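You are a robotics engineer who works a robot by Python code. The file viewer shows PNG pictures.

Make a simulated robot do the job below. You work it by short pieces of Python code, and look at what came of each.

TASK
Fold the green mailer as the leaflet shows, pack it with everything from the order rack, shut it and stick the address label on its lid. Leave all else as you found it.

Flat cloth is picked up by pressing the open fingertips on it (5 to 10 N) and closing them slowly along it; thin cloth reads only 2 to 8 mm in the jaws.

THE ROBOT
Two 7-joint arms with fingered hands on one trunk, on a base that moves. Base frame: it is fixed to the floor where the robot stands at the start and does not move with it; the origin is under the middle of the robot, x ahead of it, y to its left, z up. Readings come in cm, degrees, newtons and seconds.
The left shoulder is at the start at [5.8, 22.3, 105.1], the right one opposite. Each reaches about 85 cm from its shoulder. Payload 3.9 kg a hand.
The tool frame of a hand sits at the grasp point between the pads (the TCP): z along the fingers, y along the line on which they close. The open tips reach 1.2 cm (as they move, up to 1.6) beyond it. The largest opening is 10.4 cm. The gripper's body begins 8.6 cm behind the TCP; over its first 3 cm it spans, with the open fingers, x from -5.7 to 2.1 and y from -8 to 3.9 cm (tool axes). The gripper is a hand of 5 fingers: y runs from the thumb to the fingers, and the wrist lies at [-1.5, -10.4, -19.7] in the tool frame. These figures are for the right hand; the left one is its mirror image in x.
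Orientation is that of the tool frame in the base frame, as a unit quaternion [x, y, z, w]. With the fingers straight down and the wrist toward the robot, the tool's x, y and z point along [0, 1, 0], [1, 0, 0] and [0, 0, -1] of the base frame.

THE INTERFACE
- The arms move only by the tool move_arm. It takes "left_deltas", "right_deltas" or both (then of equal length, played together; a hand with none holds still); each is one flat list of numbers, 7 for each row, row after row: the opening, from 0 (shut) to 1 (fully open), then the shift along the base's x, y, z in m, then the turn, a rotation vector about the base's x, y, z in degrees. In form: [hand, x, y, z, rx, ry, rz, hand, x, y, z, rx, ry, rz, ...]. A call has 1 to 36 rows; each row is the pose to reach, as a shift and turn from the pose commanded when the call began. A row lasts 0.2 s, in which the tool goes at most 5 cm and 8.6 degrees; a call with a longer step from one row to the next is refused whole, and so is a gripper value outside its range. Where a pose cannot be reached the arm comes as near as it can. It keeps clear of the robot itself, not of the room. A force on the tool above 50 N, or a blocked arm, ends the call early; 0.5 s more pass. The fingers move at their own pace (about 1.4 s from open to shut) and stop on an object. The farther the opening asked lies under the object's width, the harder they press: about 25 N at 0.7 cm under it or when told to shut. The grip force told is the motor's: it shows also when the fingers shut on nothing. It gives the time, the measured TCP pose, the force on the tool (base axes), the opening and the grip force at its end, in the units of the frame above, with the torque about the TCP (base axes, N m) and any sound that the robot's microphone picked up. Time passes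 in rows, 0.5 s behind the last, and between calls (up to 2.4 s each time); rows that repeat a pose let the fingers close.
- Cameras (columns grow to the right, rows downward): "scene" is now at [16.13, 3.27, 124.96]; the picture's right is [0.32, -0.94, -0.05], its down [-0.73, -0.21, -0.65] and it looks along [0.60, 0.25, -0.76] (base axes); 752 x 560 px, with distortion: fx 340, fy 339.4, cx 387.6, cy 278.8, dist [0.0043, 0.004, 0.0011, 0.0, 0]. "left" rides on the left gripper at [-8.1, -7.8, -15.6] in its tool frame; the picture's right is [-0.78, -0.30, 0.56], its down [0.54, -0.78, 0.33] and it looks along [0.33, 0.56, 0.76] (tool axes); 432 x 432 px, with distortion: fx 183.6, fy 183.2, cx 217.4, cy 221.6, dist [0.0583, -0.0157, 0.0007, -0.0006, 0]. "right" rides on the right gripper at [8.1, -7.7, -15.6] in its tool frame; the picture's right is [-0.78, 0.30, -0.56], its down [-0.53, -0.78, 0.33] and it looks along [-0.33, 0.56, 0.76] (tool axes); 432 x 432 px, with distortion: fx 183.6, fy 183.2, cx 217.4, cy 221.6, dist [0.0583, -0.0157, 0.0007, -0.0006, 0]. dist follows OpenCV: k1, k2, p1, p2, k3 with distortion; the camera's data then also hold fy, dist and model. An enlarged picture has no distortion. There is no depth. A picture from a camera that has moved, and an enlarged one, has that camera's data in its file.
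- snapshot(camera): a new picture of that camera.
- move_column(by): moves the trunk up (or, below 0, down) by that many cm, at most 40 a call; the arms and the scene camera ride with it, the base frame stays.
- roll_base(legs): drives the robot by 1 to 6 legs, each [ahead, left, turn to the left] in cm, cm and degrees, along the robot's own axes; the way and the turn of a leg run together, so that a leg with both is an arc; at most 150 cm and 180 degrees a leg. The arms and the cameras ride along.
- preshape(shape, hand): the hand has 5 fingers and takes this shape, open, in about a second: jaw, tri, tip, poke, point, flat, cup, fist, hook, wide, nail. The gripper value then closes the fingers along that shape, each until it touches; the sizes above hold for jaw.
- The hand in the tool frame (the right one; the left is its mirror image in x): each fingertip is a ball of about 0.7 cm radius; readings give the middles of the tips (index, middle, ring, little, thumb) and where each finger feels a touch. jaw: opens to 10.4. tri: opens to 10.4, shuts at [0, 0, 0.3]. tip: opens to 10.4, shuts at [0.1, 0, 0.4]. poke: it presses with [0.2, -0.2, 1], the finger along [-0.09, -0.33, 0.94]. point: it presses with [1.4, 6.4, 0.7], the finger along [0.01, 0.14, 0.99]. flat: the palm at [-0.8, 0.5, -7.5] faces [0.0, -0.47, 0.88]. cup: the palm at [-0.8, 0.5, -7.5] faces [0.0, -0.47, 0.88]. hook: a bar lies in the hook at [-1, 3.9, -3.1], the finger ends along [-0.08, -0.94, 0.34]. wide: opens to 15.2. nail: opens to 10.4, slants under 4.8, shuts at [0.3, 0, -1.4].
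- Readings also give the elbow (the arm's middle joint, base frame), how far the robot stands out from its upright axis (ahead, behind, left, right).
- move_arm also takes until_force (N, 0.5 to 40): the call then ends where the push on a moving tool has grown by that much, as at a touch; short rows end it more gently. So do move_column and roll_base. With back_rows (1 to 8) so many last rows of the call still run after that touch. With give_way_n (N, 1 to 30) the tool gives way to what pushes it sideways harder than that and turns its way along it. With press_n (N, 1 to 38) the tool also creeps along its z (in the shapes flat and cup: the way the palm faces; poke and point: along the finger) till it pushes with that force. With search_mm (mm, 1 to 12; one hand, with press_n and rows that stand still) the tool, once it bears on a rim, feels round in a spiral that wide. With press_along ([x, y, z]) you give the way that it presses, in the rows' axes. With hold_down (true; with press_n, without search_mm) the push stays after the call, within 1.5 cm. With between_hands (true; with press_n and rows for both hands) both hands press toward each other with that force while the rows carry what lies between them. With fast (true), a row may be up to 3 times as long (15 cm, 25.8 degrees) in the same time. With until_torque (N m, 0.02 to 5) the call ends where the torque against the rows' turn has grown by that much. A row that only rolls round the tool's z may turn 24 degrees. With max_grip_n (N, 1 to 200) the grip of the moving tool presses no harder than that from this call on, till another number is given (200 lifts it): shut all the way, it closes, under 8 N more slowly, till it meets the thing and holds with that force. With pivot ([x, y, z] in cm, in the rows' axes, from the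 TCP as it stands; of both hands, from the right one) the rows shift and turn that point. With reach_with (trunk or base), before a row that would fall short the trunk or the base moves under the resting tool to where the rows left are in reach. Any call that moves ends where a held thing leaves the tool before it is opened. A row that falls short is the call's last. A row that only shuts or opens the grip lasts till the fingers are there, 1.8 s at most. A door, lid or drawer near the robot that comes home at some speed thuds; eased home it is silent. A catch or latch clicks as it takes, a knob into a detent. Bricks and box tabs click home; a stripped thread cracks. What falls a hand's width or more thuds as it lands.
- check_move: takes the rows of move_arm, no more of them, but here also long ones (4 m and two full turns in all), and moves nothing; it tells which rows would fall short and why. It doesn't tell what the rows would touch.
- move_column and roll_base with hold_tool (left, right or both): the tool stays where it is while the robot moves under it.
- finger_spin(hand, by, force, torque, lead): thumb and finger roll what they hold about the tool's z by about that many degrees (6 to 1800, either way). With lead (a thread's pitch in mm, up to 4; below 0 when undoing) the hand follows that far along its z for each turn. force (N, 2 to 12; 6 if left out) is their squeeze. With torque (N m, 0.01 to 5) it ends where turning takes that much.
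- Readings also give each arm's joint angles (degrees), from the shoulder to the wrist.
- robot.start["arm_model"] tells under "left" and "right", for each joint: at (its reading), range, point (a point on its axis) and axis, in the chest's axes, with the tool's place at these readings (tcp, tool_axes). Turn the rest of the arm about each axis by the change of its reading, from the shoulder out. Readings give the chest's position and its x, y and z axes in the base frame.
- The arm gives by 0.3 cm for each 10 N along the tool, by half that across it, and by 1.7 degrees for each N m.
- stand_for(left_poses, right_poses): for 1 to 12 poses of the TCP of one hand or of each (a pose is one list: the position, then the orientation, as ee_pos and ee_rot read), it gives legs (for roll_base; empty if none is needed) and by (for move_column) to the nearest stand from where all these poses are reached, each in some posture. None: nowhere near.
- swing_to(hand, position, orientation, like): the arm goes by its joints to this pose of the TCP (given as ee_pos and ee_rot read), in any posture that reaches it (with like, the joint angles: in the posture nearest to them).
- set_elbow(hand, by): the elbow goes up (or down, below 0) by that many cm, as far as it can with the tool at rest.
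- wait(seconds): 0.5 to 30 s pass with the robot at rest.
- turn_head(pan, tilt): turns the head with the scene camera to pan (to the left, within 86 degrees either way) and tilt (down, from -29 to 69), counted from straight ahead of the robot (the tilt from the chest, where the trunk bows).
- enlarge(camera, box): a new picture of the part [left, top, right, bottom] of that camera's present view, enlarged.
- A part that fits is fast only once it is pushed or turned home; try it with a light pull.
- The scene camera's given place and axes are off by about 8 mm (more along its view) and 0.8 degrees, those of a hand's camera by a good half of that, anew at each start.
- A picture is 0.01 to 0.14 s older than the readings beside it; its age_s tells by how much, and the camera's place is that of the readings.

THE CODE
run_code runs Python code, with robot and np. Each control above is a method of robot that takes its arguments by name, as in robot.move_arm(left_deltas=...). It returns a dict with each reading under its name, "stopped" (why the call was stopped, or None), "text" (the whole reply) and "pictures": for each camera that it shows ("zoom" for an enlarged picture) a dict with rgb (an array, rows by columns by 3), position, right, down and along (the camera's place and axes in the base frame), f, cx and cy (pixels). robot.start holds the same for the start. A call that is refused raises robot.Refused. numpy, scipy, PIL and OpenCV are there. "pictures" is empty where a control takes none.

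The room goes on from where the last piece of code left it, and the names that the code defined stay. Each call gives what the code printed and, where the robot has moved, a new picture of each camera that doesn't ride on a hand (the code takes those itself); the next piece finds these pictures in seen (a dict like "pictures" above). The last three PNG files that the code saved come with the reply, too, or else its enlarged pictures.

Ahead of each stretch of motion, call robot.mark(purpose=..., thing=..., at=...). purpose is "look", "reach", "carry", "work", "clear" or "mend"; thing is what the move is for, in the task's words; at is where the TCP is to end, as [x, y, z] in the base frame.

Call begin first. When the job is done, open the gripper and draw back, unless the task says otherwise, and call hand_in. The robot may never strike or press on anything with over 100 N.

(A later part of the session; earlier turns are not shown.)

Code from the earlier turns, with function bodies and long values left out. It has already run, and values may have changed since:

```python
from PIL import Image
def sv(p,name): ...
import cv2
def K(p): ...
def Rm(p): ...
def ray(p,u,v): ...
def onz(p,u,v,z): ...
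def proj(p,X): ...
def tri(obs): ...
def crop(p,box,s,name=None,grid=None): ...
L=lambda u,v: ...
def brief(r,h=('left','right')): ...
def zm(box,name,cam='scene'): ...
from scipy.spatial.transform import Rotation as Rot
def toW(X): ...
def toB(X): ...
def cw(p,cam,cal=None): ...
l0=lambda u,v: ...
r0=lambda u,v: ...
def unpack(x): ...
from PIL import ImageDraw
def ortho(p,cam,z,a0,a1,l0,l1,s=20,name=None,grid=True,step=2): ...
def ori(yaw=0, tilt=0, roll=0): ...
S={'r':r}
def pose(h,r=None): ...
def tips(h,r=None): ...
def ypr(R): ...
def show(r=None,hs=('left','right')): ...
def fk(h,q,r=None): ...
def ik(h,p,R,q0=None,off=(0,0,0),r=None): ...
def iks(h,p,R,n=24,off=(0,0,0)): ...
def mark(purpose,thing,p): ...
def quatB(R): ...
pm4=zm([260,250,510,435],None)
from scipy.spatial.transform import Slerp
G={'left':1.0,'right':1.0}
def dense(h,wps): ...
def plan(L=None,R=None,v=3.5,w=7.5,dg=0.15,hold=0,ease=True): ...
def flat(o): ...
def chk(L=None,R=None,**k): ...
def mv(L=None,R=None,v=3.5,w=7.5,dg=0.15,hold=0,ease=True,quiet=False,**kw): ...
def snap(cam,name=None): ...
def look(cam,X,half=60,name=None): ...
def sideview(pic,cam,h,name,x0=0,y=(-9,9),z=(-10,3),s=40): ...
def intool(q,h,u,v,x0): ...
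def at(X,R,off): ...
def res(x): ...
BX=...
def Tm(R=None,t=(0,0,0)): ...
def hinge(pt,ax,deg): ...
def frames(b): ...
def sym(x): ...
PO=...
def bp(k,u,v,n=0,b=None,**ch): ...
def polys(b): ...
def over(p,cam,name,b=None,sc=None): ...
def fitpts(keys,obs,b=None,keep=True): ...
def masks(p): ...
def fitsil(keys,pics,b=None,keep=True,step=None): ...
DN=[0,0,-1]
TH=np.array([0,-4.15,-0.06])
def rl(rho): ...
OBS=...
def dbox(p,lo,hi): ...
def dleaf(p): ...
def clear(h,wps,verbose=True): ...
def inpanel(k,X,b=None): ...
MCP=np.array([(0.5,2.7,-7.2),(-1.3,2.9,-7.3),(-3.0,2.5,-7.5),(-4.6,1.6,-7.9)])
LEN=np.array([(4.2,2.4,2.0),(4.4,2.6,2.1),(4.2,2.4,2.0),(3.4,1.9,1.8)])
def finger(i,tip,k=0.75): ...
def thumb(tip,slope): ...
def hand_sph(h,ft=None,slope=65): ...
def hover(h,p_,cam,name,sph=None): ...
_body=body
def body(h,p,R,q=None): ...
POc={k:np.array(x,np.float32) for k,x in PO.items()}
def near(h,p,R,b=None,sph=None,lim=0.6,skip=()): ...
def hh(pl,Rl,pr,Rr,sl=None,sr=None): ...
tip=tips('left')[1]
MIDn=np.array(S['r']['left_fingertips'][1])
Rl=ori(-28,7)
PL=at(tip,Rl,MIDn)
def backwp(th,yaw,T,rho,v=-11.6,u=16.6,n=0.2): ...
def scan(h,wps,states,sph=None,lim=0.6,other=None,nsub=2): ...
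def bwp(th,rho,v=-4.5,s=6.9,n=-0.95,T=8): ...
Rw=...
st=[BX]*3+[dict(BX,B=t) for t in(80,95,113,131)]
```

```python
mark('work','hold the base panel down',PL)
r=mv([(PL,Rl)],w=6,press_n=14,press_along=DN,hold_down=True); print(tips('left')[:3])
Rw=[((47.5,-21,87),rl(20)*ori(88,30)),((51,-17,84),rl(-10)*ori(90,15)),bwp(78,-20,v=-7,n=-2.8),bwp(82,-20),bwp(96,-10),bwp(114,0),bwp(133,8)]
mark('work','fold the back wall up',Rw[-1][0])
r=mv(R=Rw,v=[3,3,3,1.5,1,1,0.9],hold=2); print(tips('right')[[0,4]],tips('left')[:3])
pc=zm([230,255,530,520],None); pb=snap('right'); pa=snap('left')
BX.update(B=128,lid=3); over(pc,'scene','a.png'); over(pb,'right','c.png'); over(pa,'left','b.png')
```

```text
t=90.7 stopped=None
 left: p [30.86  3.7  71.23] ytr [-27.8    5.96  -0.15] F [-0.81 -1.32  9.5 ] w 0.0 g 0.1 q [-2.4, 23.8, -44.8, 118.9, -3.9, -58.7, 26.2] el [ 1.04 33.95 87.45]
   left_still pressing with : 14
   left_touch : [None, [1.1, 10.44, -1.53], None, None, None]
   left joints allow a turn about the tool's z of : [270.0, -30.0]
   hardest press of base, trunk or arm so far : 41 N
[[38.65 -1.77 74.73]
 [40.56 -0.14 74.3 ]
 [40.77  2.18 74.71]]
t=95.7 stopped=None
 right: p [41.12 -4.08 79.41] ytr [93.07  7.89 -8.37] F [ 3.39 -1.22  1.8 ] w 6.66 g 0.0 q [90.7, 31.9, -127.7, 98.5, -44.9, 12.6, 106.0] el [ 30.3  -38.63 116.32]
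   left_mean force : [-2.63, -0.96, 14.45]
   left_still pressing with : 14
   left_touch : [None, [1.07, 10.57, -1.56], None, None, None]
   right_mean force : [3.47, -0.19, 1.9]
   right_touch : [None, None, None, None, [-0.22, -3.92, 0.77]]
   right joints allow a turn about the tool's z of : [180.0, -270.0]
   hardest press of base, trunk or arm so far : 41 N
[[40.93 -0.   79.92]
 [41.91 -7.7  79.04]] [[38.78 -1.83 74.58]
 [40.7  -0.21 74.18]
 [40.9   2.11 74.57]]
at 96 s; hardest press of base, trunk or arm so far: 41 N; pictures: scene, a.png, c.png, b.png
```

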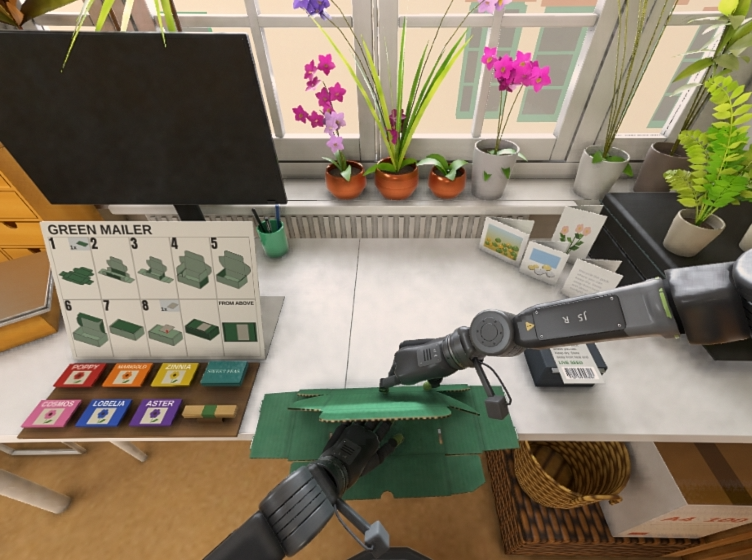

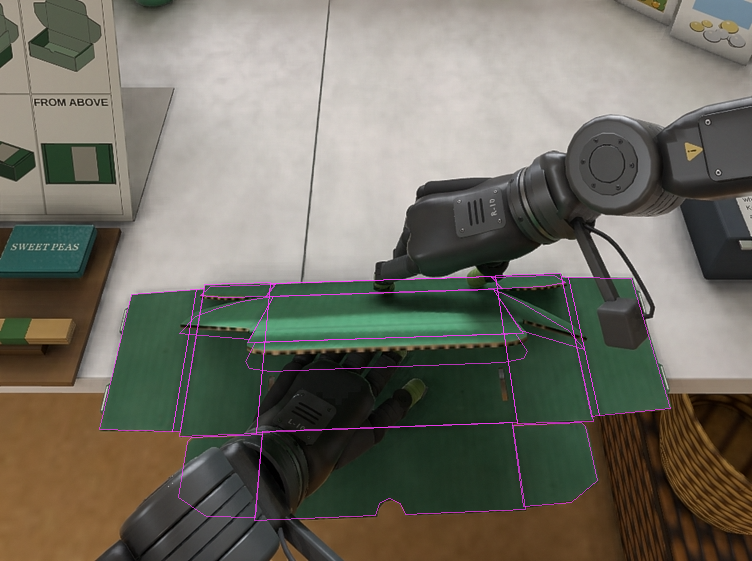

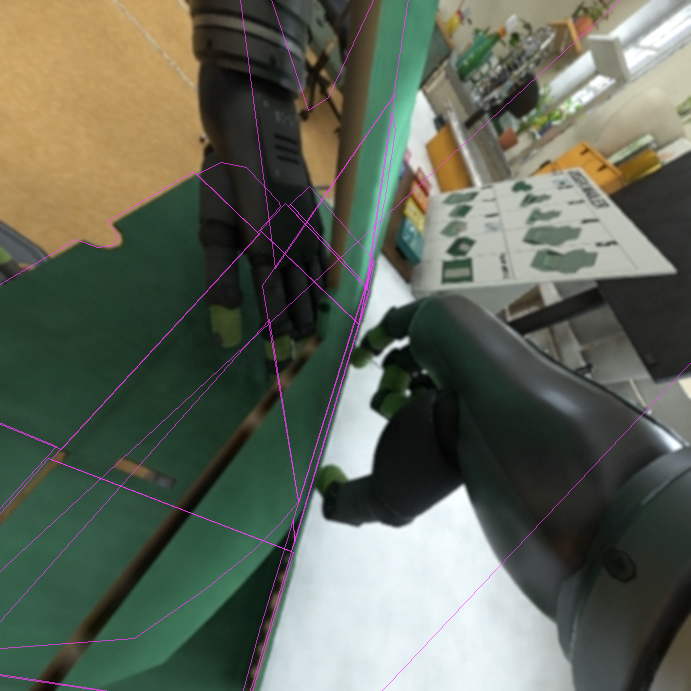

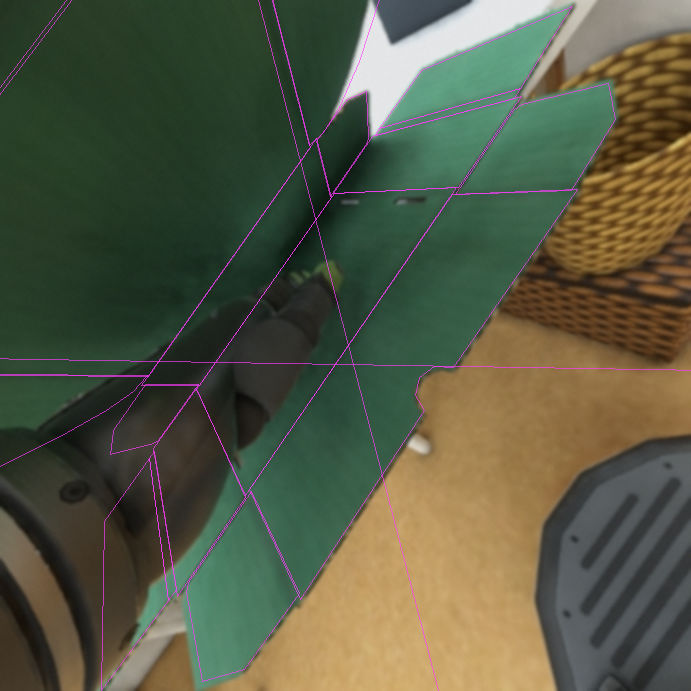

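```python
Rw=[bwp(114,0),bwp(96,-10),bwp(82,-17,n=-1.3)]
mark('clear','back wall of the green mailer',Rw[-1][0])
r=mv(R=Rw,v=1.4,hold=1)
pc=zm([230,235,530,500],None); pb=snap('right')
fitsil(['a','l','yaw','B','lid','WR'],[(pc,'scene')],dict(BX,B=87,lid=1,WR=20)); over(pc,'scene','a.png'); over(pb,'right','c.png')
```

```text
t=97.4 stopped=None
 right: p [47.18 -4.02 80.29] ytr [88.74  7.78 17.68] F [-0.9  -0.57 -0.3 ] w 6.66 g 0.1 q [81.5, 20.1, -114.6, 58.9, -27.4, 55.8, 103.9] el [ 32.5  -32.29 111.53]
   left_still pressing with : 14
   left_touch : [None, [1.11, 10.57, -1.5], None, None, None]
   right joints allow a turn about the tool's z of : [50.0, -30.0]
   hardest press of base, trunk or arm so far : 41 N
{'a': 38.1, 'l': 0.09, 'yaw': 1.64, 'B': 86.98, 'lid': 1.6, 'WR': 20.15} 9729
at 97 s; hardest press of base, trunk or arm so far: 41 N; pictures: scene, a.png, c.png
```

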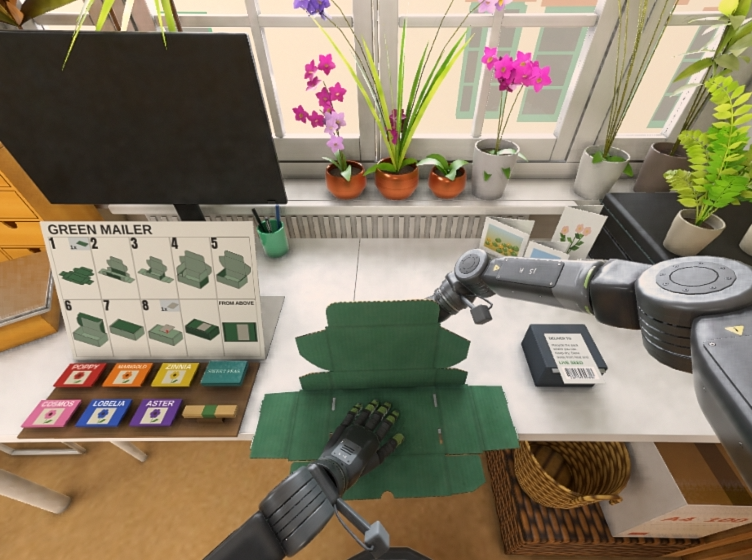

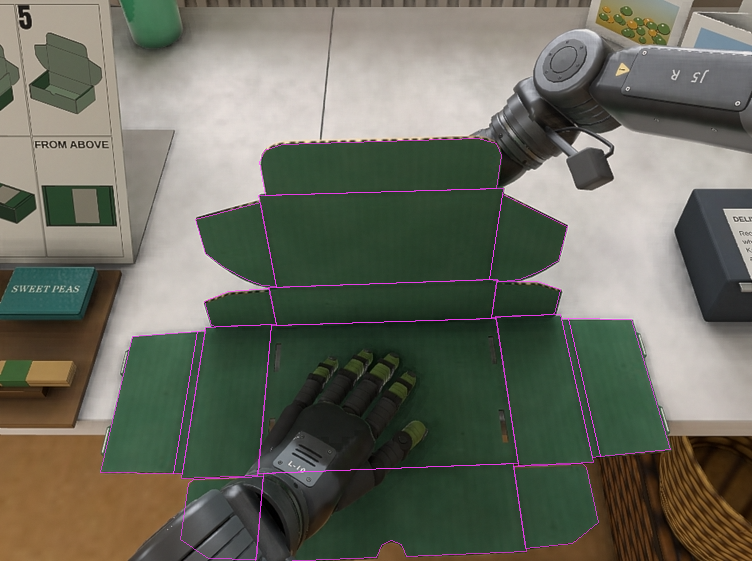

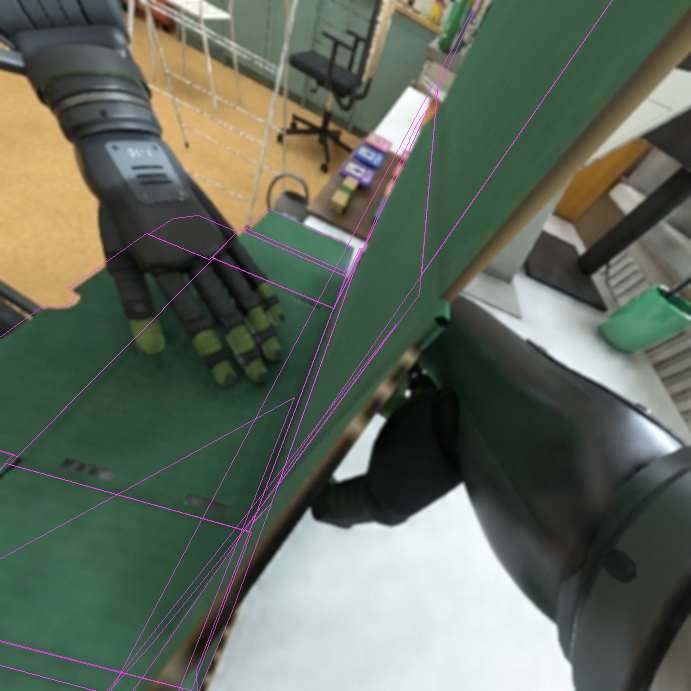

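```python
pl,Rl0=pose('left')
Lw=[(pl+[0,0,2.5],),(pl+[0,3,8],ori(-45,4)),((33,12,85),ori(-65,2)),((35,14,87),ori(-75,0))]
Rw=[((50,-8,81),rl(-15)*ori(90,10)),((50,-19,84),rl(-5)*ori(85,15)),((46,-24,86),ori(60,22)),((41,-22,86),ori(35,30))]
scan('left',Lw,[BX]*4,lim=1.2); scan('right',Rw,[BX]*4,lim=1.2); chk(Lw,Rw)
```

```text
0.5 [31.1  3.6 72.1]   (5.1, 'palm', 'table')  | middletip/base:1.0in middletip/table:1.2
1.0 [31.1  3.6 73.4] [ -2  24 -44 122  -4 -60  26]  (6.3, 'palm', 'table')  | 
1.5 [31.1  5.1 76.1]   (9.0, 'palm', 'table')  | 
2.0 [31.1  6.6 78.9] [ 10  37 -44 129  24 -65  13]  (11.6, 'palm', 'table')  | 
2.5 [32.   9.3 81.9]   (14.7, 'palm', 'table')  | 
3.0 [33. 12. 85.] [ 23  49 -38 128  61 -66 -12]  (17.7, 'palm', 'table')  | 
3.5 [34. 13. 86.]   (18.5, 'cuff', 'rack')  | 
4.0 [35. 14. 87.] [ 30  50 -37 122  74 -72 -25]  (19.1, 'cuff', 'rack')  | 
0.5 [48.6 -6.  80.6]   (12.1, 'palm', 'table')  | 
1.0 [50. -8. 81.] [  81   22 -112   53  -26   60   98]  (11.1, 'wrist', 'cards')  | 
1.5 [ 50.  -13.5  82.5]   (12.5, 'wrist', 'cards')  | 
2.0 [ 50. -19.  84.] [  83   44 -109   69  -27   54   89]  (11.2, 'cuff', 'dispenser')  | 
2.5 [ 48.  -21.5  85. ]   (10.8, 'cuff', 'label')  | 
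3.0 [ 46. -24.  86.] [  80   68 -108   98  -24   24   92]  (10.8, 'cuff', 'label')  | 
3.5 [ 43.5 -23.   86. ]   (10.7, 'cuff', 'label')  | 
4.0 [ 41. -22.  86.] [ 54  77 -92 122 -38 -17 106]  (11.9, 'palm', 'label')  | 
13 rows: every row is in reach
left fingertips at the last pose, as now bent (base frame): [[40.7, 48.7, 88.0], [43.1, 49.2, 87.3], [44.6, 51.0, 88.0], [45.3, 54.1, 89.2], [36.3, 50.5, 90.4]]
right fingertips at the last pose, as now bent (base frame): [[55.2, 27.6, 87.9], [52.0, 22.1, 89.9], [52.8, 20.6, 90.4], [53.4, 19.6, 91.0], [50.7, 21.9, 83.9]]
at 97 s; hardest press of base, trunk or arm so far: 41 N; pictures: scene
```

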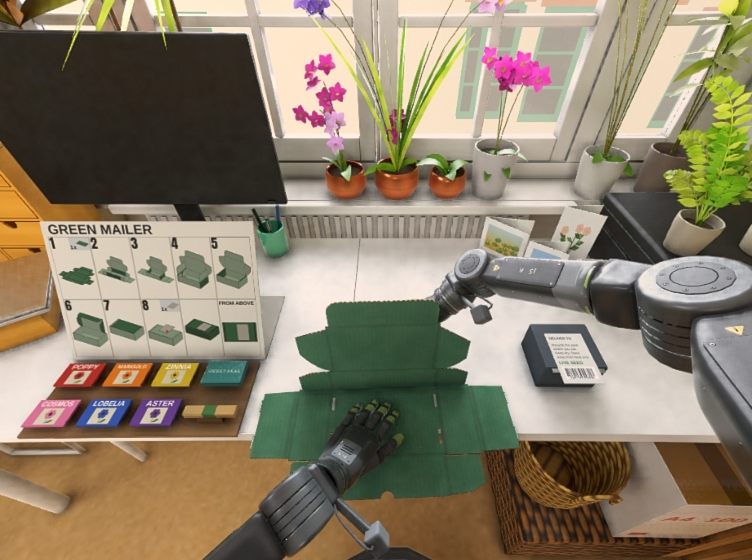

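```python
mark('clear','back wall of the green mailer',Rw[-1][0])
r=mv(Lw,Rw,v=[2.5,3.5,3.5,3.5])
mark('reach','front wall of the green mailer',(31,-22,86))
r=robot.roll_base(legs=[[-10,0,0]]); S['r']=r; print(r['robot x, y, heading'],toW([*r['robot x, y, heading'][:2],0]),r['stopped'])
for h in('left','right'):
    r=robot.preshape(shape='wide',hand=h); S['r']=r; G[h]=1.0; print(r[h+'_fingertips'])
show()
pc=zm([240,220,520,440],None); fitsil(['a','l','yaw','B'],[(pc,'scene')]); over(pc,'scene','a.png')
hover('right',look('right',pose('right')[0],130),'right','b.png',hand_sph('right',slope=100)); snap('left','c.png');
```

```text
t=101.2 stopped=None
 left: p [34.61 14.3  86.03] ytr [-74.67  -3.57  -0.41] F [-0.25 -0.13  0.5 ] w 0.0 g 0.0 q [30.8, 48.5, -38.9, 122.4, 71.1, -75.4, -22.6] el [14.01 45.58 99.2 ]
 right: p [ 41.14 -22.02  85.97] ytr [35.14 29.73 -0.12] F [0.43 0.39 0.3 ] w 6.66 g 0.0 q [36.4, 76.7, -71.6, 122.8, -25.9, -14.1, 90.8] el [  7.67 -54.15 110.79]
   left joints allow a turn about the tool's z of : [180.0, -90.0]
   right joints allow a turn about the tool's z of : [140.0, -270.0]
   hardest press of base, trunk or arm so far : 41 N
[-1.76, 30.79, 16.6] [-9.76 -0.53  0.  ] None
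[[-0.55, 8.29, -1.54], [1.11, 8.58, -1.23], [2.79, 8.44, -1.74], [4.68, 7.79, -3.84], [-1.19, -7.38, -0.8]]
[[0.54, 8.18, -1.4], [-1.12, 8.11, -1.23], [-2.75, 7.9, -1.45], [-4.85, 6.86, -2.76], [0.04, -8.3, -1.27]]
t=105.0 stopped=None
 left: p [24.84 14.3  86.06] ytr [-74.67  -3.57  -0.41] F [0.27 0.55 0.6 ] w 15.16 g 0.0 q [30.7, 48.6, -38.9, 122.4, 71.1, -75.4, -22.7] el [ 4.68 45.72 99.05]
 right: p [ 31.24 -22.    86.03] ytr [35.23 29.7  -0.03] F [ 0.61  0.65 -0.2 ] w 14.86 g 0.2 q [36.4, 76.7, -71.7, 122.8, -25.9, -14.1, 90.8] el [ -2.2  -54.22 110.72]
   hardest press of base, trunk or arm so far : 41 N
{'a': 37.69, 'l': 0.49, 'yaw': 1.56, 'B': 86.35} 6607
at 105 s; hardest press of base, trunk or arm so far: 41 N; pictures: scene, a.png, b.png, c.png
```

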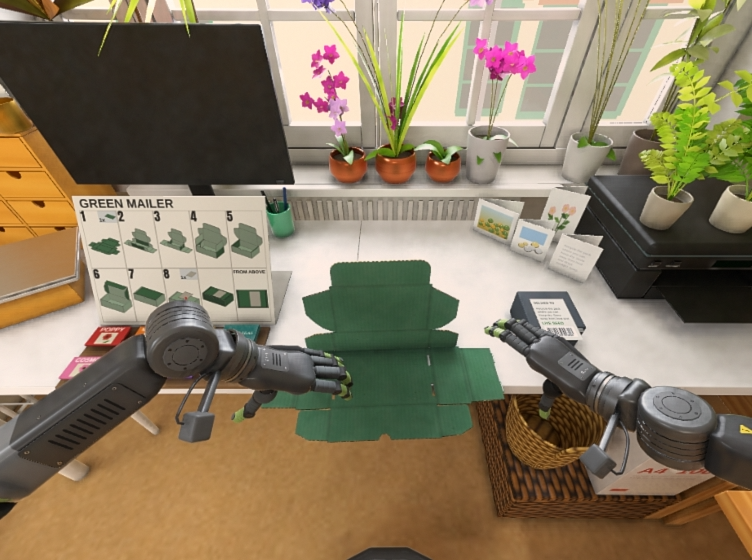

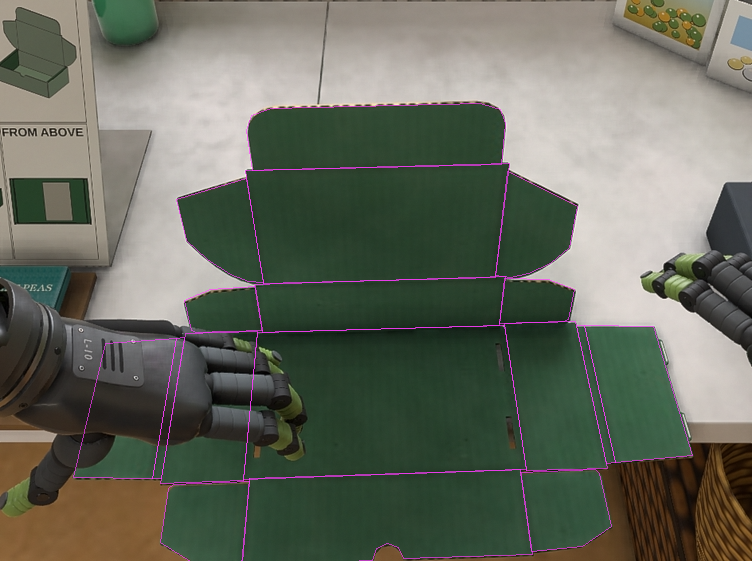

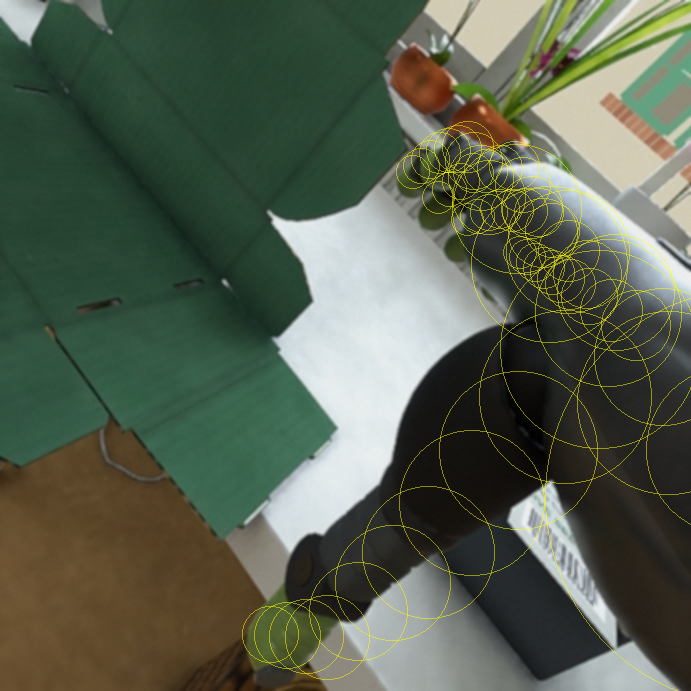

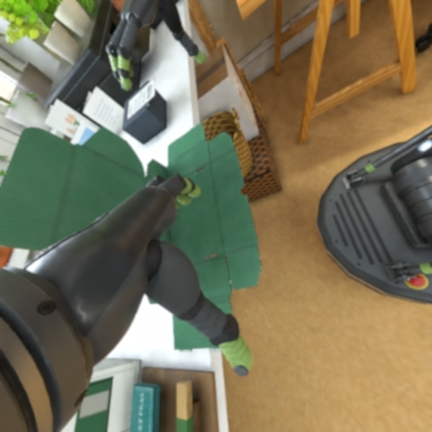

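```python
pa=zm([495,280,600,359],'a.png'); pb=zm([270,150,470,300],'b.png')
qa=cw(pa,'scene')
for X in [(44.71,-31.13,73.5),(44.62,-43,73.5),(55.36,-31.3,73.5)]: print(proj(qa,X))
print(onz(cw(pc,'scene'),327,2,73.5),onz(cw(pc,'scene'),318,103,73.5),onz(cw(pc,'scene'),740,422,73.5),onz(cw(pc,'scene'),151,130,73.6))
q=cw(pm4,'scene'); print(onz(q,299,2,73.5),onz(q,250,490,73.5),onz(q,740,553,73.5),onz(q,76,140,73.6))
```

```text
[[192.9 477.1]]
[[561.32 476.5 ]]
[[110.14 224.66]]
[95.68  8.01 73.5 ] [75.39  8.06 73.5 ] [ 35.24 -28.67  73.5 ] [70.9  26.32 73.6 ]
[89.68  7.81 73.5 ] [39.61  8.43 73.5 ] [ 35.35 -22.45  73.5 ] [70.81 26.2  73.6 ]
at 105 s; hardest press of base, trunk or arm so far: 41 N; pictures: a.png, b.png
```

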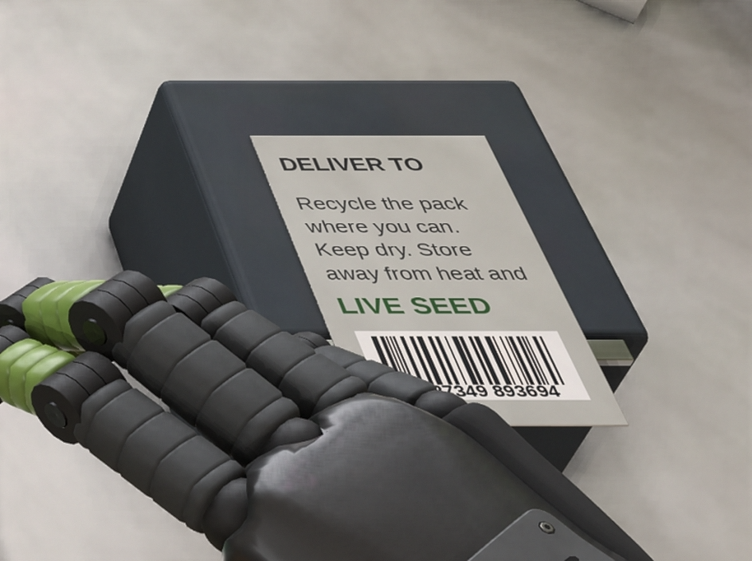

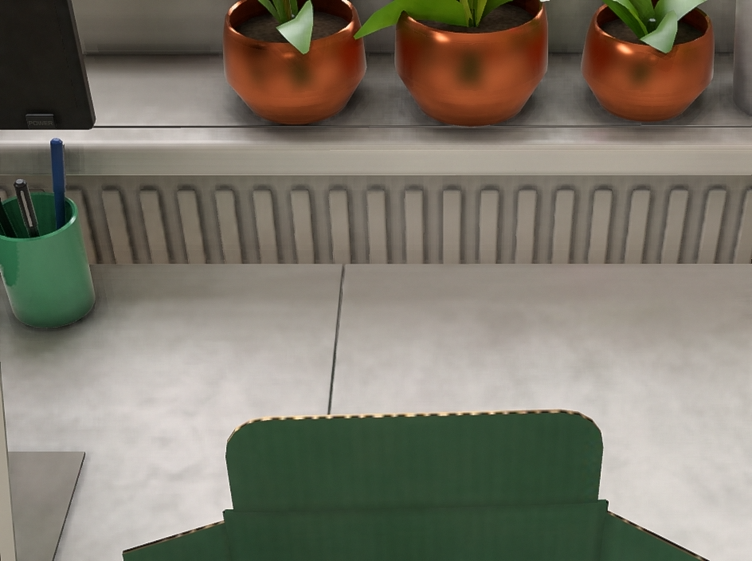

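```python
def jawtips(h,w):
    m=np.array([1 if h=='right' else -1,1,1]); y=w/2+0.72; z=np.interp(w,[0,6,10.4,15.2],[0.4,0.45,0.3,-1.3]); zt=np.interp(w,[0,6,10.4,15.2],[0.3,0.3,0.2,-1.3])
    return np.array([(0.58,y,z),(-1.1,y,z+.05),(-2.8,y+.05,z-.35),(-4.3,y-.1,z-np.interp(w,[0,10.4],[1.6,2.2])),(0,-y,zt)])*m
def jawsph(h,w): return hand_sph(h,jawtips(h,w),np.interp(w,[0,5,10.4,15.2],[55,70,92,125]))
def Rb(): return Rot.from_euler('z',BX['yaw'],degrees=True)
def B_(u,v,h): return bp('base',u,v,h)
RL=Rb()*ori(-88); PL=B_(0.2,5.2,1.25); sl=jawsph('left',5.5)
print(near('left',PL,RL,dict(BX,F=130),sl,1.5))
TH=jawtips('right',9)[4]; sr=jawsph('right',9)
def fwp(th,T,rho=5.0,n=-0.95,v=-6,yaw=8):
    R=Rb()*ori(yaw,T); return (at(bp('F',-6.72-rho,v,n,F=th),R,TH),R,9/15.2)
Rw=[((26,-14,80),ori(20,42),0.65),fwp(0,50,rho=8.2,n=-2.4),fwp(0,50,n=-2.4),fwp(20,50,n=-1.1),fwp(45,50),fwp(70,48),fwp(95,46),fwp(115,45),fwp(131,44)]
st=[dict(BX,F=t) for t in(0,0,0,20,45,70,95,115,131)]
scan('right',Rw,st,sr,other=None,nsub=1); print([hh(PL,RL,w_[0],w_[1],sl,sr) for w_ in Rw])
Lw=[(B_(-2,7,9),Rb()*ori(-82),0.5),(PL+[0,0,3],RL,5.5/15.2),(PL+[0,0,0.5],RL)]
scan('left',Lw,[BX]*3,sl,nsub=1); chk(Lw,Rw)
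```

```text
indextip/base:0.1in middletip/base:0.1in thumbtip/base:0.3in indextip/table:0.3 middletip/table:0.3 middle/base:0.5in ringtip/base:0.5in thumbtip/table:0.5 index/base:0.6in middle/table:0.7 ringtip/table:0.7 index/table:0.8 ring/base:1.0in thumb/base:1.0in ring/table:1.2 thumb/table:1.2 index/F:1.4in little/B:1.4in little/lid:1.4in palm/lid:1.4in
1.0 [ 26. -14.  80.] [ 14  56 -74 123 -63 -50 104]  (16.2, 'palm', 'table')  | 
2.0 [26.1 -5.4 75.4] [ 10  31 -77 105 -78 -65 104]  (14.1, 'palm', 'table')  | 
3.0 [29.3 -5.3 75.4] [ 13  30 -75 102 -75 -62 104]  (11.5, 'palm', 'table')  | thumb/F:0.0out
4.0 [29.2 -5.3 78.5] [ 14  32 -74 109 -71 -63  98]  (13.8, 'palm', 'table')  | thumb/F:-0.4out thumbtip/F:0.2out
5.0 [30.1 -5.3 80.7] [ 15  32 -73 112 -68 -63  94]  (15.0, 'palm', 'table')  | thumbtip/F:0.0out thumb/F:0.1out
6.0 [31.8 -5.2 82.1] [ 18  32 -72 114 -60 -62  89]  (15.4, 'palm', 'table')  | thumbtip/F:0.0out thumb/F:0.4out
7.0 [34.  -5.1 82.7] [ 21  31 -70 113 -54 -61  86]  (15.2, 'palm', 'table')  | thumbtip/F:0.0out
8.0 [35.9 -5.1 82.5] [ 23  31 -69 111 -50 -60  86]  (14.4, 'cuff', 'table')  | thumbtip/F:0.0out
9.0 [37.2 -5.  81.9] [ 25  30 -69 108 -48 -58  86]  (13.2, 'cuff', 'table')  | thumbtip/F:0.0out
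[(14.0, 'index1', 'indextip'), (7.6, 'index1', 'indextip'), (5.1, 'index1', 'indextip'), (6.0, 'index0', 'indextip'), (6.2, 'palm', 'indextip'), (5.8, 'palm', 'indextip'), (5.7, 'palm', 'indextip'), (5.6, 'palm', 'indextip'), (5.5, 'palm', 'indextip')]
1.0 [35.5  7.4 82.7] [ 42  30 -45  94  71 -74 -39]  (15.3, 'palm', 'table')  | 
2.0 [37.7  5.7 78. ] [ 44  23 -48  80  73 -72 -53]  (10.6, 'palm', 'table')  | 
3.0 [37.7  5.7 75.4] [ 42  22 -48  76  72 -70 -56]  (8.1, 'palm', 'table')  | middletip/base:0.6in
13 rows: every row is in reach
left fingertips at the last pose, as now bent (base frame): [[44.2, 42.5, 76.9], [45.8, 43.0, 76.7], [47.4, 43.4, 77.1], [48.9, 44.7, 79.2], [39.1, 58.2, 76.9]]
right fingertips at the last pose, as now bent (base frame): [[48.8, 42.5, 88.5], [49.6, 41.0, 88.3], [50.1, 39.4, 88.3], [49.4, 36.8, 88.7], [38.4, 36.8, 77.0]]
at 105 s; hardest press of base, trunk or arm so far: 41 N; pictures: scene
```

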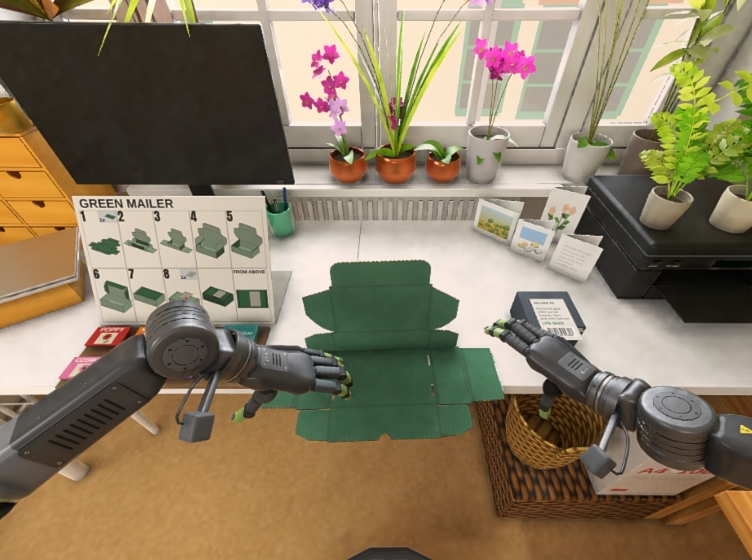

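```python
mark('reach','front wall of the green mailer',Rw[1][0])
Ra=[((27,-16,82),ori(24,38),0.75),(Rw[1][0]+[-0.5,-3,1.5],ori(12,47),9/15.2),Rw[1]]
r=mv(Lw,Ra,v=[3.5,2.5,1.5],dg=0.12,quiet=True)
mark('work','hold the base panel down',PL)
r=mv([(None,)],hold=3,press_n=16,hold_down=True); show(hs=['right']); print(r['left_fingertips'],r['right_fingertips'],tips('right')[4])
pb=look('right',pose('right')[0],130); over(pb,'right','a.png'); hover('right',pb,'right','b.png',hand_sph('right',slope=86))
pc=zm([240,240,520,460],None); fitsil(['a','l','yaw','B'],[(pc,'scene')]); over(pc,'scene','c.png')
```

```text
t=109.9 stopped=None
 left: p [37.86  5.76 74.93] ytr [-86.21   0.27   0.19] F [ 0.04  1.87 17.8 ] w 5.54 g 0.0 q [42.2, 21.7, -48.4, 75.1, 72.3, -68.9, -56.3] el [13.18 32.53 95.3 ]
   left_mean force : [-1.1, 0.97, 11.9]
   left_still pressing with : 16
   left_touch : [[-1.0, 3.54, 1.28], [0.82, 3.34, 1.2], None, None, [-0.36, -4.08, 1.17]]
   right_mean force : [0.32, -0.13, 0.03]
   left joints allow a turn about the tool's z of : [80.0, -140.0]
   hardest press of base, trunk or arm so far : 41 N
t=109.9 stopped=None
 right: p [26.02 -5.45 75.65] ytr [ 9.27 49.97  0.03] F [-0.79  0.86  0.4 ] w 9.1 g 0.0 q [6.8, 30.8, -72.7, 104.7, -79.8, -62.2, 103.4] el [ -4.6  -37.98  89.03]
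   left_mean force : [-1.1, 0.97, 11.9]
   left_still pressing with : 16
   left_touch : [[-1.0, 3.54, 1.28], [0.82, 3.34, 1.2], None, None, [-0.36, -4.08, 1.17]]
   right_mean force : [0.32, -0.13, 0.03]
   left joints allow a turn about the tool's z of : [80.0, -140.0]
   hardest press of base, trunk or arm so far : 41 N
[[-0.59, 3.36, 0.41], [1.2, 3.38, 0.45], [2.69, 3.59, 0.06], [4.29, 3.71, -1.17], [0.02, -3.66, 0.3]] [[0.65, 5.18, 0.37], [-1.15, 5.18, 0.43], [-2.7, 5.27, 0.01], [-4.36, 5.36, -1.68], [0.02, -5.33, 0.32]] [22.87 -5.94 71.36]
{'a': 37.68, 'l': 0.5, 'yaw': 1.53, 'B': 86.19} 2741
at 110 s; hardest press of base, trunk or arm so far: 41 N; pictures: scene, a.png, b.png, c.png
```

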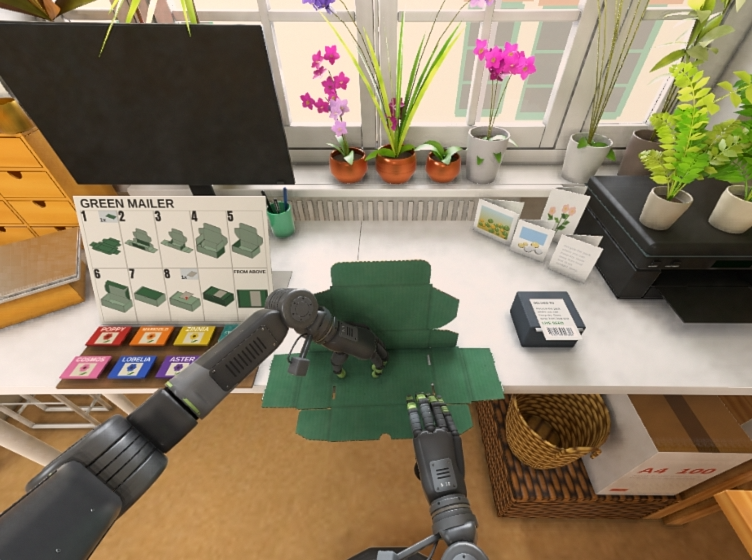

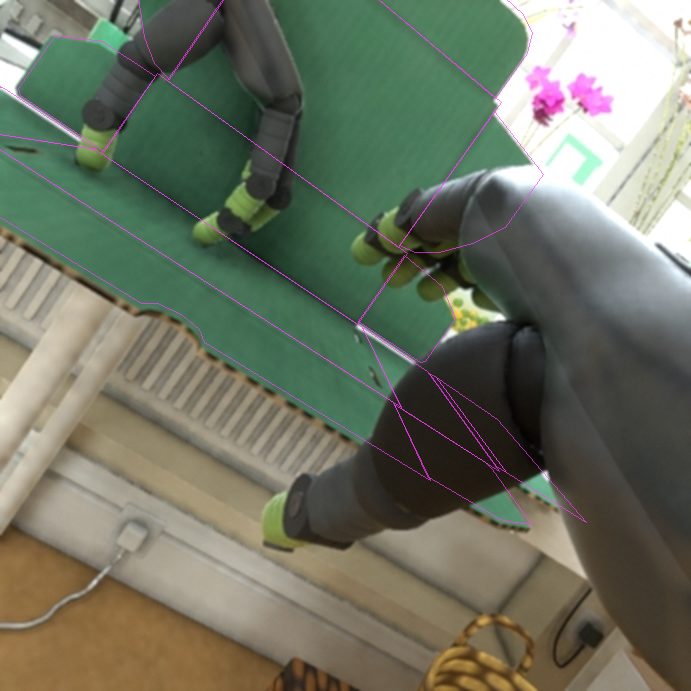

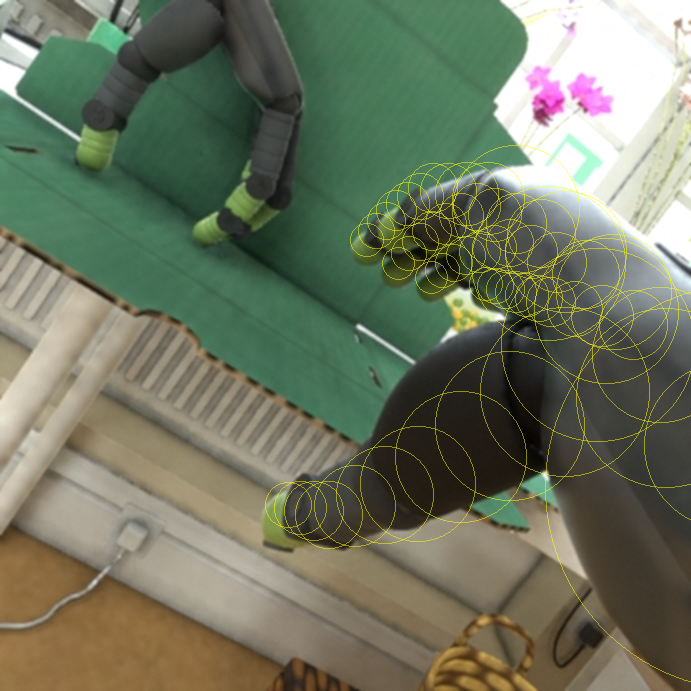

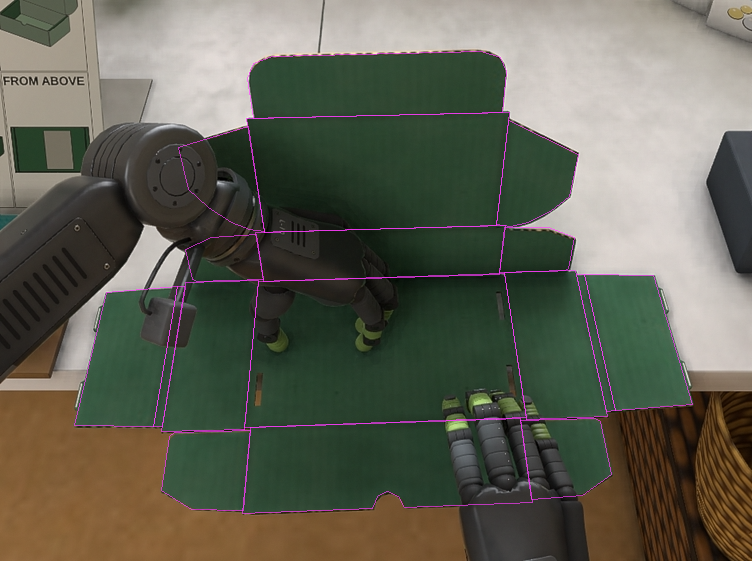

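```python
TH=np.array([0,-5.3,0.3])
Rw=[fwp(0,50,n=-2.3),fwp(20,50,n=-1.2),fwp(45,50),fwp(70,48),fwp(95,46),fwp(115,45),fwp(130,44)]
mark('work','fold the front wall up',Rw[-1][0])
r=mv(R=Rw,v=[1.6,1.2,1.1,1.1,1.1,1,0.8],hold=2); print(tips('right')[4])
pc=zm([240,240,520,460],None); pb=look('right',B_(-4,0,3),130); pa=snap('left')
fitsil(['a','l','yaw','F'],[(pc,'scene'),(pb,'right')],dict(BX,F=125)); over(pc,'scene','a.png'); over(pb,'right','b.png'); over(pa,'left','c.png')
```

```text
t=114.0 stopped=None
 right: p [37.12 -5.02 82.12] ytr [ 9.5  44.04  0.2 ] F [-2.3  -0.36  2.5 ] w 9.11 g 0.1 q [21.2, 28.8, -64.5, 108.7, -49.0, -55.5, 83.0] el [  2.85 -36.88  90.55]
   left_mean force : [2.6, 0.85, 15.8]
   left_still pressing with : 16
   left_touch : [[-0.91, 3.91, 1.22], [0.71, 3.31, 1.27], None, None, [-0.35, -3.84, 1.2]]
   right_mean force : [-2.34, -1.92, 2.65]
   right_touch : [None, None, None, None, [0.08, -4.99, 0.9]]
   right joints allow a turn about the tool's z of : [80.0, -120.0]
   hardest press of base, trunk or arm so far : 41 N
[33.72 -5.42 78.15]
{'a': 38.83, 'l': 0.43, 'yaw': 8.02, 'F': 104.0} 5049
at 114 s; hardest press of base, trunk or arm so far: 41 N; pictures: scene, a.png, b.png, c.png
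```

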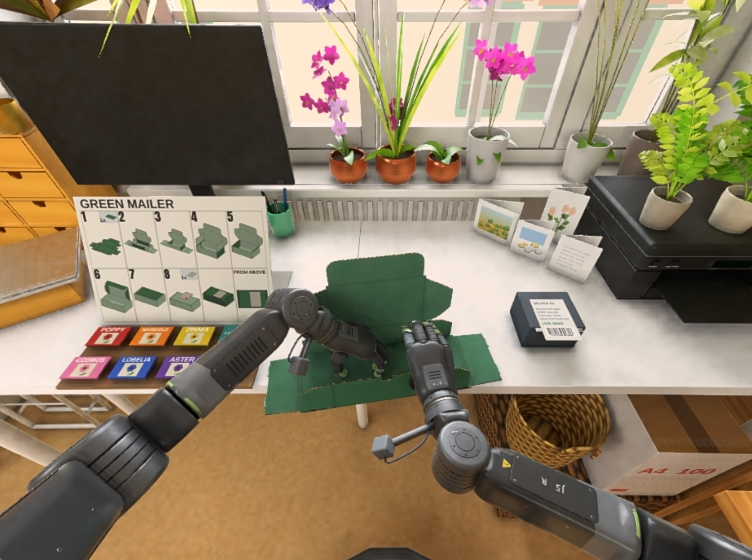

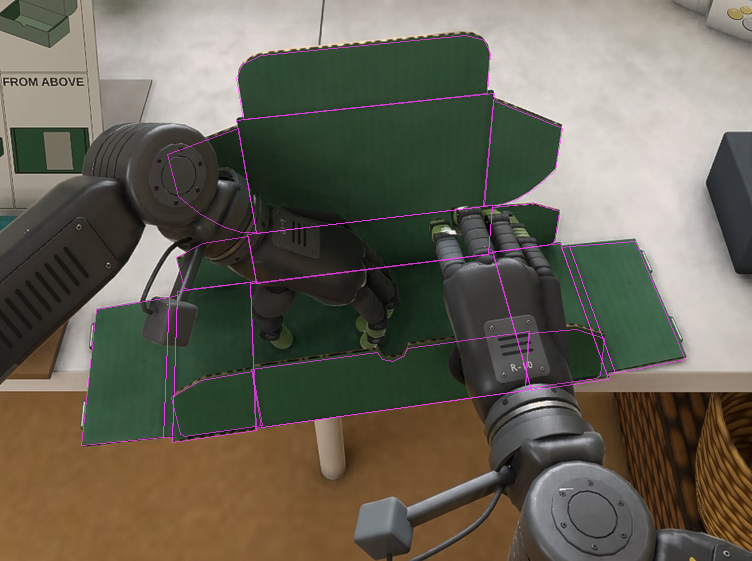

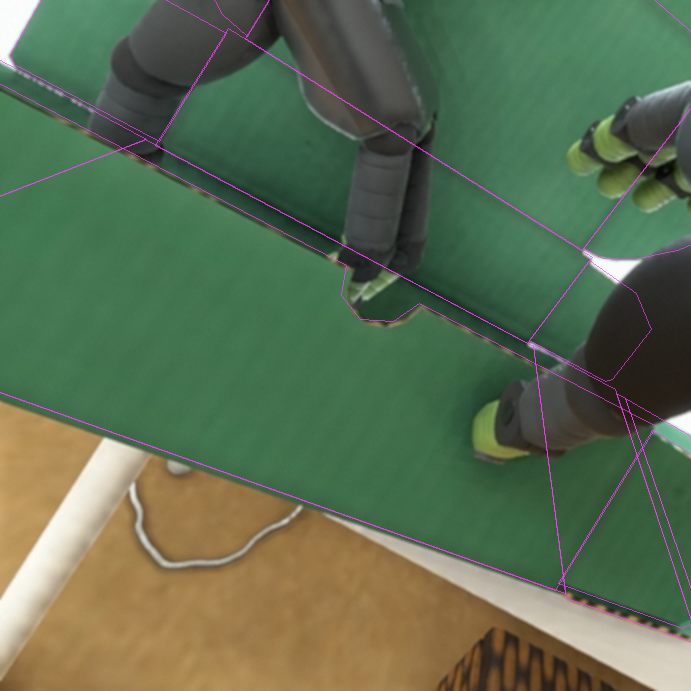

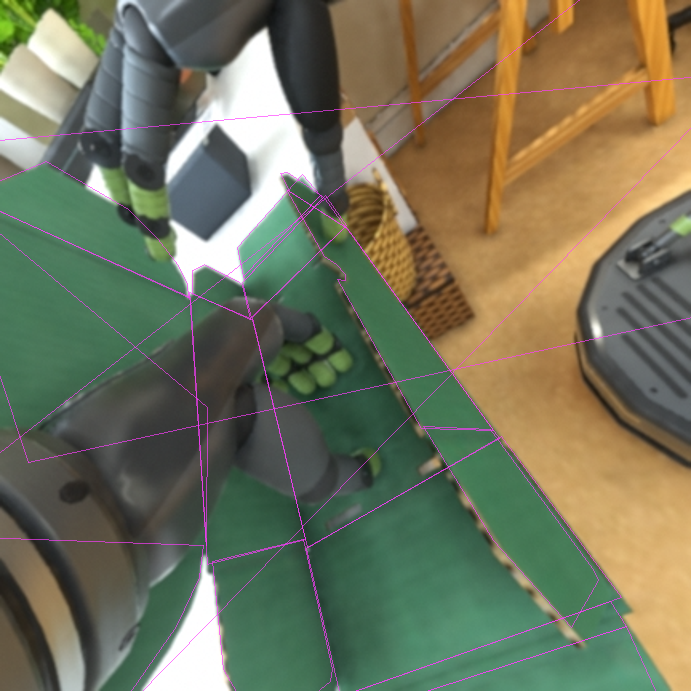

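```python
RL=Rb()*ori(-90); PL=B_(0.3,1.4,0.2); sl=jawsph('left',14)
print(near('left',PL,RL,dict(BX,F=130),sl,1.5))
pl,Rl0=pose('left')
Lw=[(pl+[0,0,0.3],),(pl+[0.3,0,1.8],),(PL+[0,0,1.8],RL,14/15.2),(PL+[0,0,0.5],RL)]
Rw=[fwp(85,46,v=-7.3),fwp(66,48,v=-7),fwp(64,49,v=-4.5),fwp(66,49,v=-4.2)]
Rw2=[fwp(t,49,v=-4.2,rho=5.3) for t in(80,95,115,131)]
print([hh(PL,RL,w_[0],w_[1],sl,sr) for w_ in Rw+Rw2]); scan('right',Rw2,[dict(BX,F=t) for t in(80,95,115,131)],sr,nsub=1)
mark('mend','hold the base panel down',PL)
r=mv(R=Rw[:2],v=1.2,quiet=True)
r=mv(Lw[1:],Rw[2:],v=[1.2,1.5,1],dg=0.12,hold=1); print(r['left_fingertips'],tips('left'))
pc=zm([240,240,520,460],None); fitsil(['a','l','yaw','B','F'],[(pc,'scene')],dict(BX,F=72)); over(pc,'scene','a.png')
```

```text
middletip/base:0.3in indextip/base:0.4in thumbtip/base:0.4in wrist/WL:0.6in indextip/table:0.6 middletip/table:0.6 thumbtip/table:0.6 wrist/lid:0.7in ringtip/base:0.8in wrist/T:0.9in index/base:1.0in middle/base:1.0in ringtip/table:1.0 thumb/base:1.1in index/F:1.2in index/table:1.2 middle/table:1.2 little/lid:1.3in thumb/table:1.3 ring/base:1.4in little/B:1.4in palm/lid:1.4in thumbtip/OL:1.5in
[(4.2, 'palm', 'indextip'), (4.1, 'palm', 'indextip'), (2.9, 'palm', 'indextip'), (2.8, 'palm', 'indextip'), (3.1, 'palm', 'indextip'), (3.2, 'palm', 'indextip'), (3.0, 'palm', 'indextip'), (1.9, 'index1', 'thumbtip')]
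1.0 [34. -4. 83.] [ 19  32 -67 112 -59 -51  89]  (15.1, 'palm', 'table')  | thumbtip/F:0.0out thumb/F:0.5out
2.0 [35.4 -3.8 83.3] [ 20  32 -66 110 -57 -50  89]  (14.5, 'cuff', 'table')  | thumbtip/F:0.1out
3.0 [37.3 -3.6 83.1] [ 22  30 -66 107 -56 -48  89]  (13.4, 'cuff', 'table')  | thumbtip/F:0.1out
4.0 [38.6 -3.4 82.5] [ 23  29 -66 104 -56 -47  90]  (12.2, 'cuff', 'table')  | thumbtip/F:0.1out
t=119.8 stopped=None
 left: p [38.87  1.89 73.69] ytr [-82.23  -0.02  -0.11] F [0.09 0.29 6.4 ] w 14.15 g 9.0 q [42.8, 16.2, -49.8, 70.9, 67.6, -65.2, -51.3] el [13.89 29.71 94.73]
 right: p [33.1  -4.22 81.92] ytr [16.24 48.9  -0.42] F [-0.03 -0.1  -0.2 ] w 8.98 g 0.0 q [15.7, 33.0, -66.1, 111.9, -61.7, -50.2, 90.5] el [ -0.48 -38.75  90.6 ]
   left_touch : [[-0.67, 7.16, -0.2], [0.92, 7.97, -0.15], None, None, [0.05, -7.29, -0.08]]
   left joints allow a turn about the tool's z of : [60.0, -100.0]
   right joints allow a turn about the tool's z of : [90.0, -130.0]
   hardest press of base, trunk or arm so far : 41 N
[[-0.64, 7.26, -0.74], [1.09, 7.65, -0.75], [2.78, 7.71, -1.21], [4.37, 7.28, -3.17], [0.0, -7.33, -0.63]] [[39.22 -5.39 74.43]
 [40.99 -5.54 74.43]
 [42.67 -5.37 74.89]
 [44.19 -4.73 76.85]
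 [37.88  9.16 74.32]]
{'a': 38.99, 'l': 0.43, 'yaw': 8.2, 'B': 85.93, 'F': 74.28} 5186
at 120 s; hardest press of base, trunk or arm so far: 41 N; pictures: scene, a.png
```

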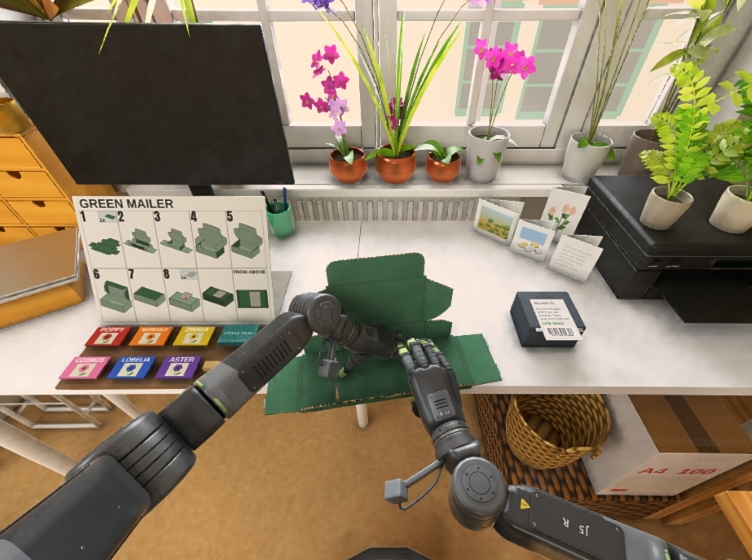

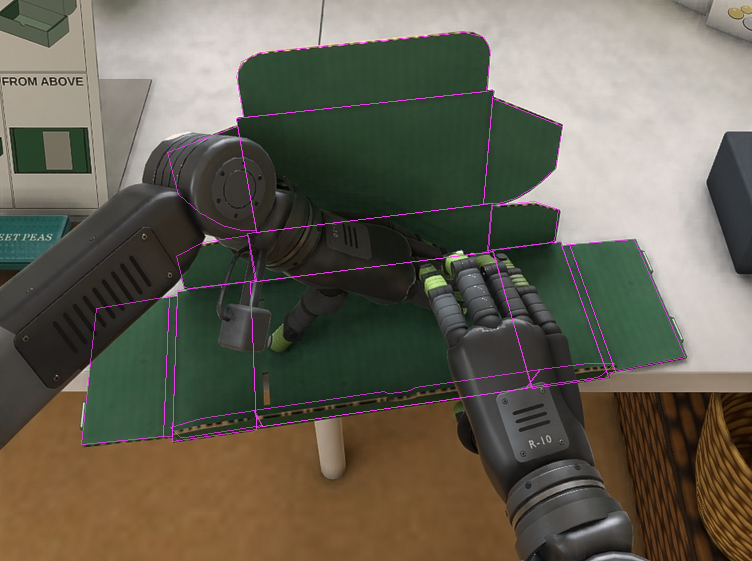

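```python
r=mv([(None,)],hold=3,press_n=18,hold_down=True,quiet=True)
Rw=[fwp(t,49,v=-4.2,rho=5.3) for t in(80,95,115,131)]
mark('work','fold the front wall up',Rw[-1][0])
r=mv(R=Rw,v=[1.2,1.1,1,0.8],hold=2); print(tips('right')[4],tips('left'))
pc=zm([240,240,520,460],None); pb=look('right',B_(-4,0,3),130); pa=snap('left')
fitsil(['a','l','yaw','F'],[(pc,'scene'),(pb,'right')],dict(BX,F=122)); over(pc,'scene','a.png'); over(pb,'right','b.png'); over(pa,'left','c.png')
```

```text
t=123.4 stopped=None
 right: p [38.41 -3.41 82.38] ytr [16.19 48.52 -0.19] F [-5.25 -2.19  0.2 ] w 9.09 g 0.0 q [22.7, 29.1, -64.5, 104.6, -54.9, -46.3, 88.8] el [  3.57 -36.83  90.76]
   left_mean force : [-1.07, 1.2, 17.75]
   left_still pressing with : 18
   left_touch : [[-0.58, 7.44, -0.12], [0.75, 8.01, -0.12], None, None, [-0.01, -7.69, -0.28]]
   right_mean force : [-4.36, -2.39, 0.77]
   right_touch : [None, None, None, None, [-0.22, -5.37, 0.94]]
   right joints allow a turn about the tool's z of : [90.0, -120.0]
   hardest press of base, trunk or arm so far : 41 N
[35.36 -4.31 78.18] [[39.37 -5.73 74.37]
 [41.07 -5.83 74.52]
 [42.8  -5.59 74.84]
 [44.3  -4.93 76.8 ]
 [37.96  9.25 74.43]]
{'a': 38.64, 'l': 0.32, 'yaw': 8.15, 'F': 130.3} 9303
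at 123 s; hardest press of base, trunk or arm so far: 41 N; pictures: scene, a.png, b.png, c.png
```

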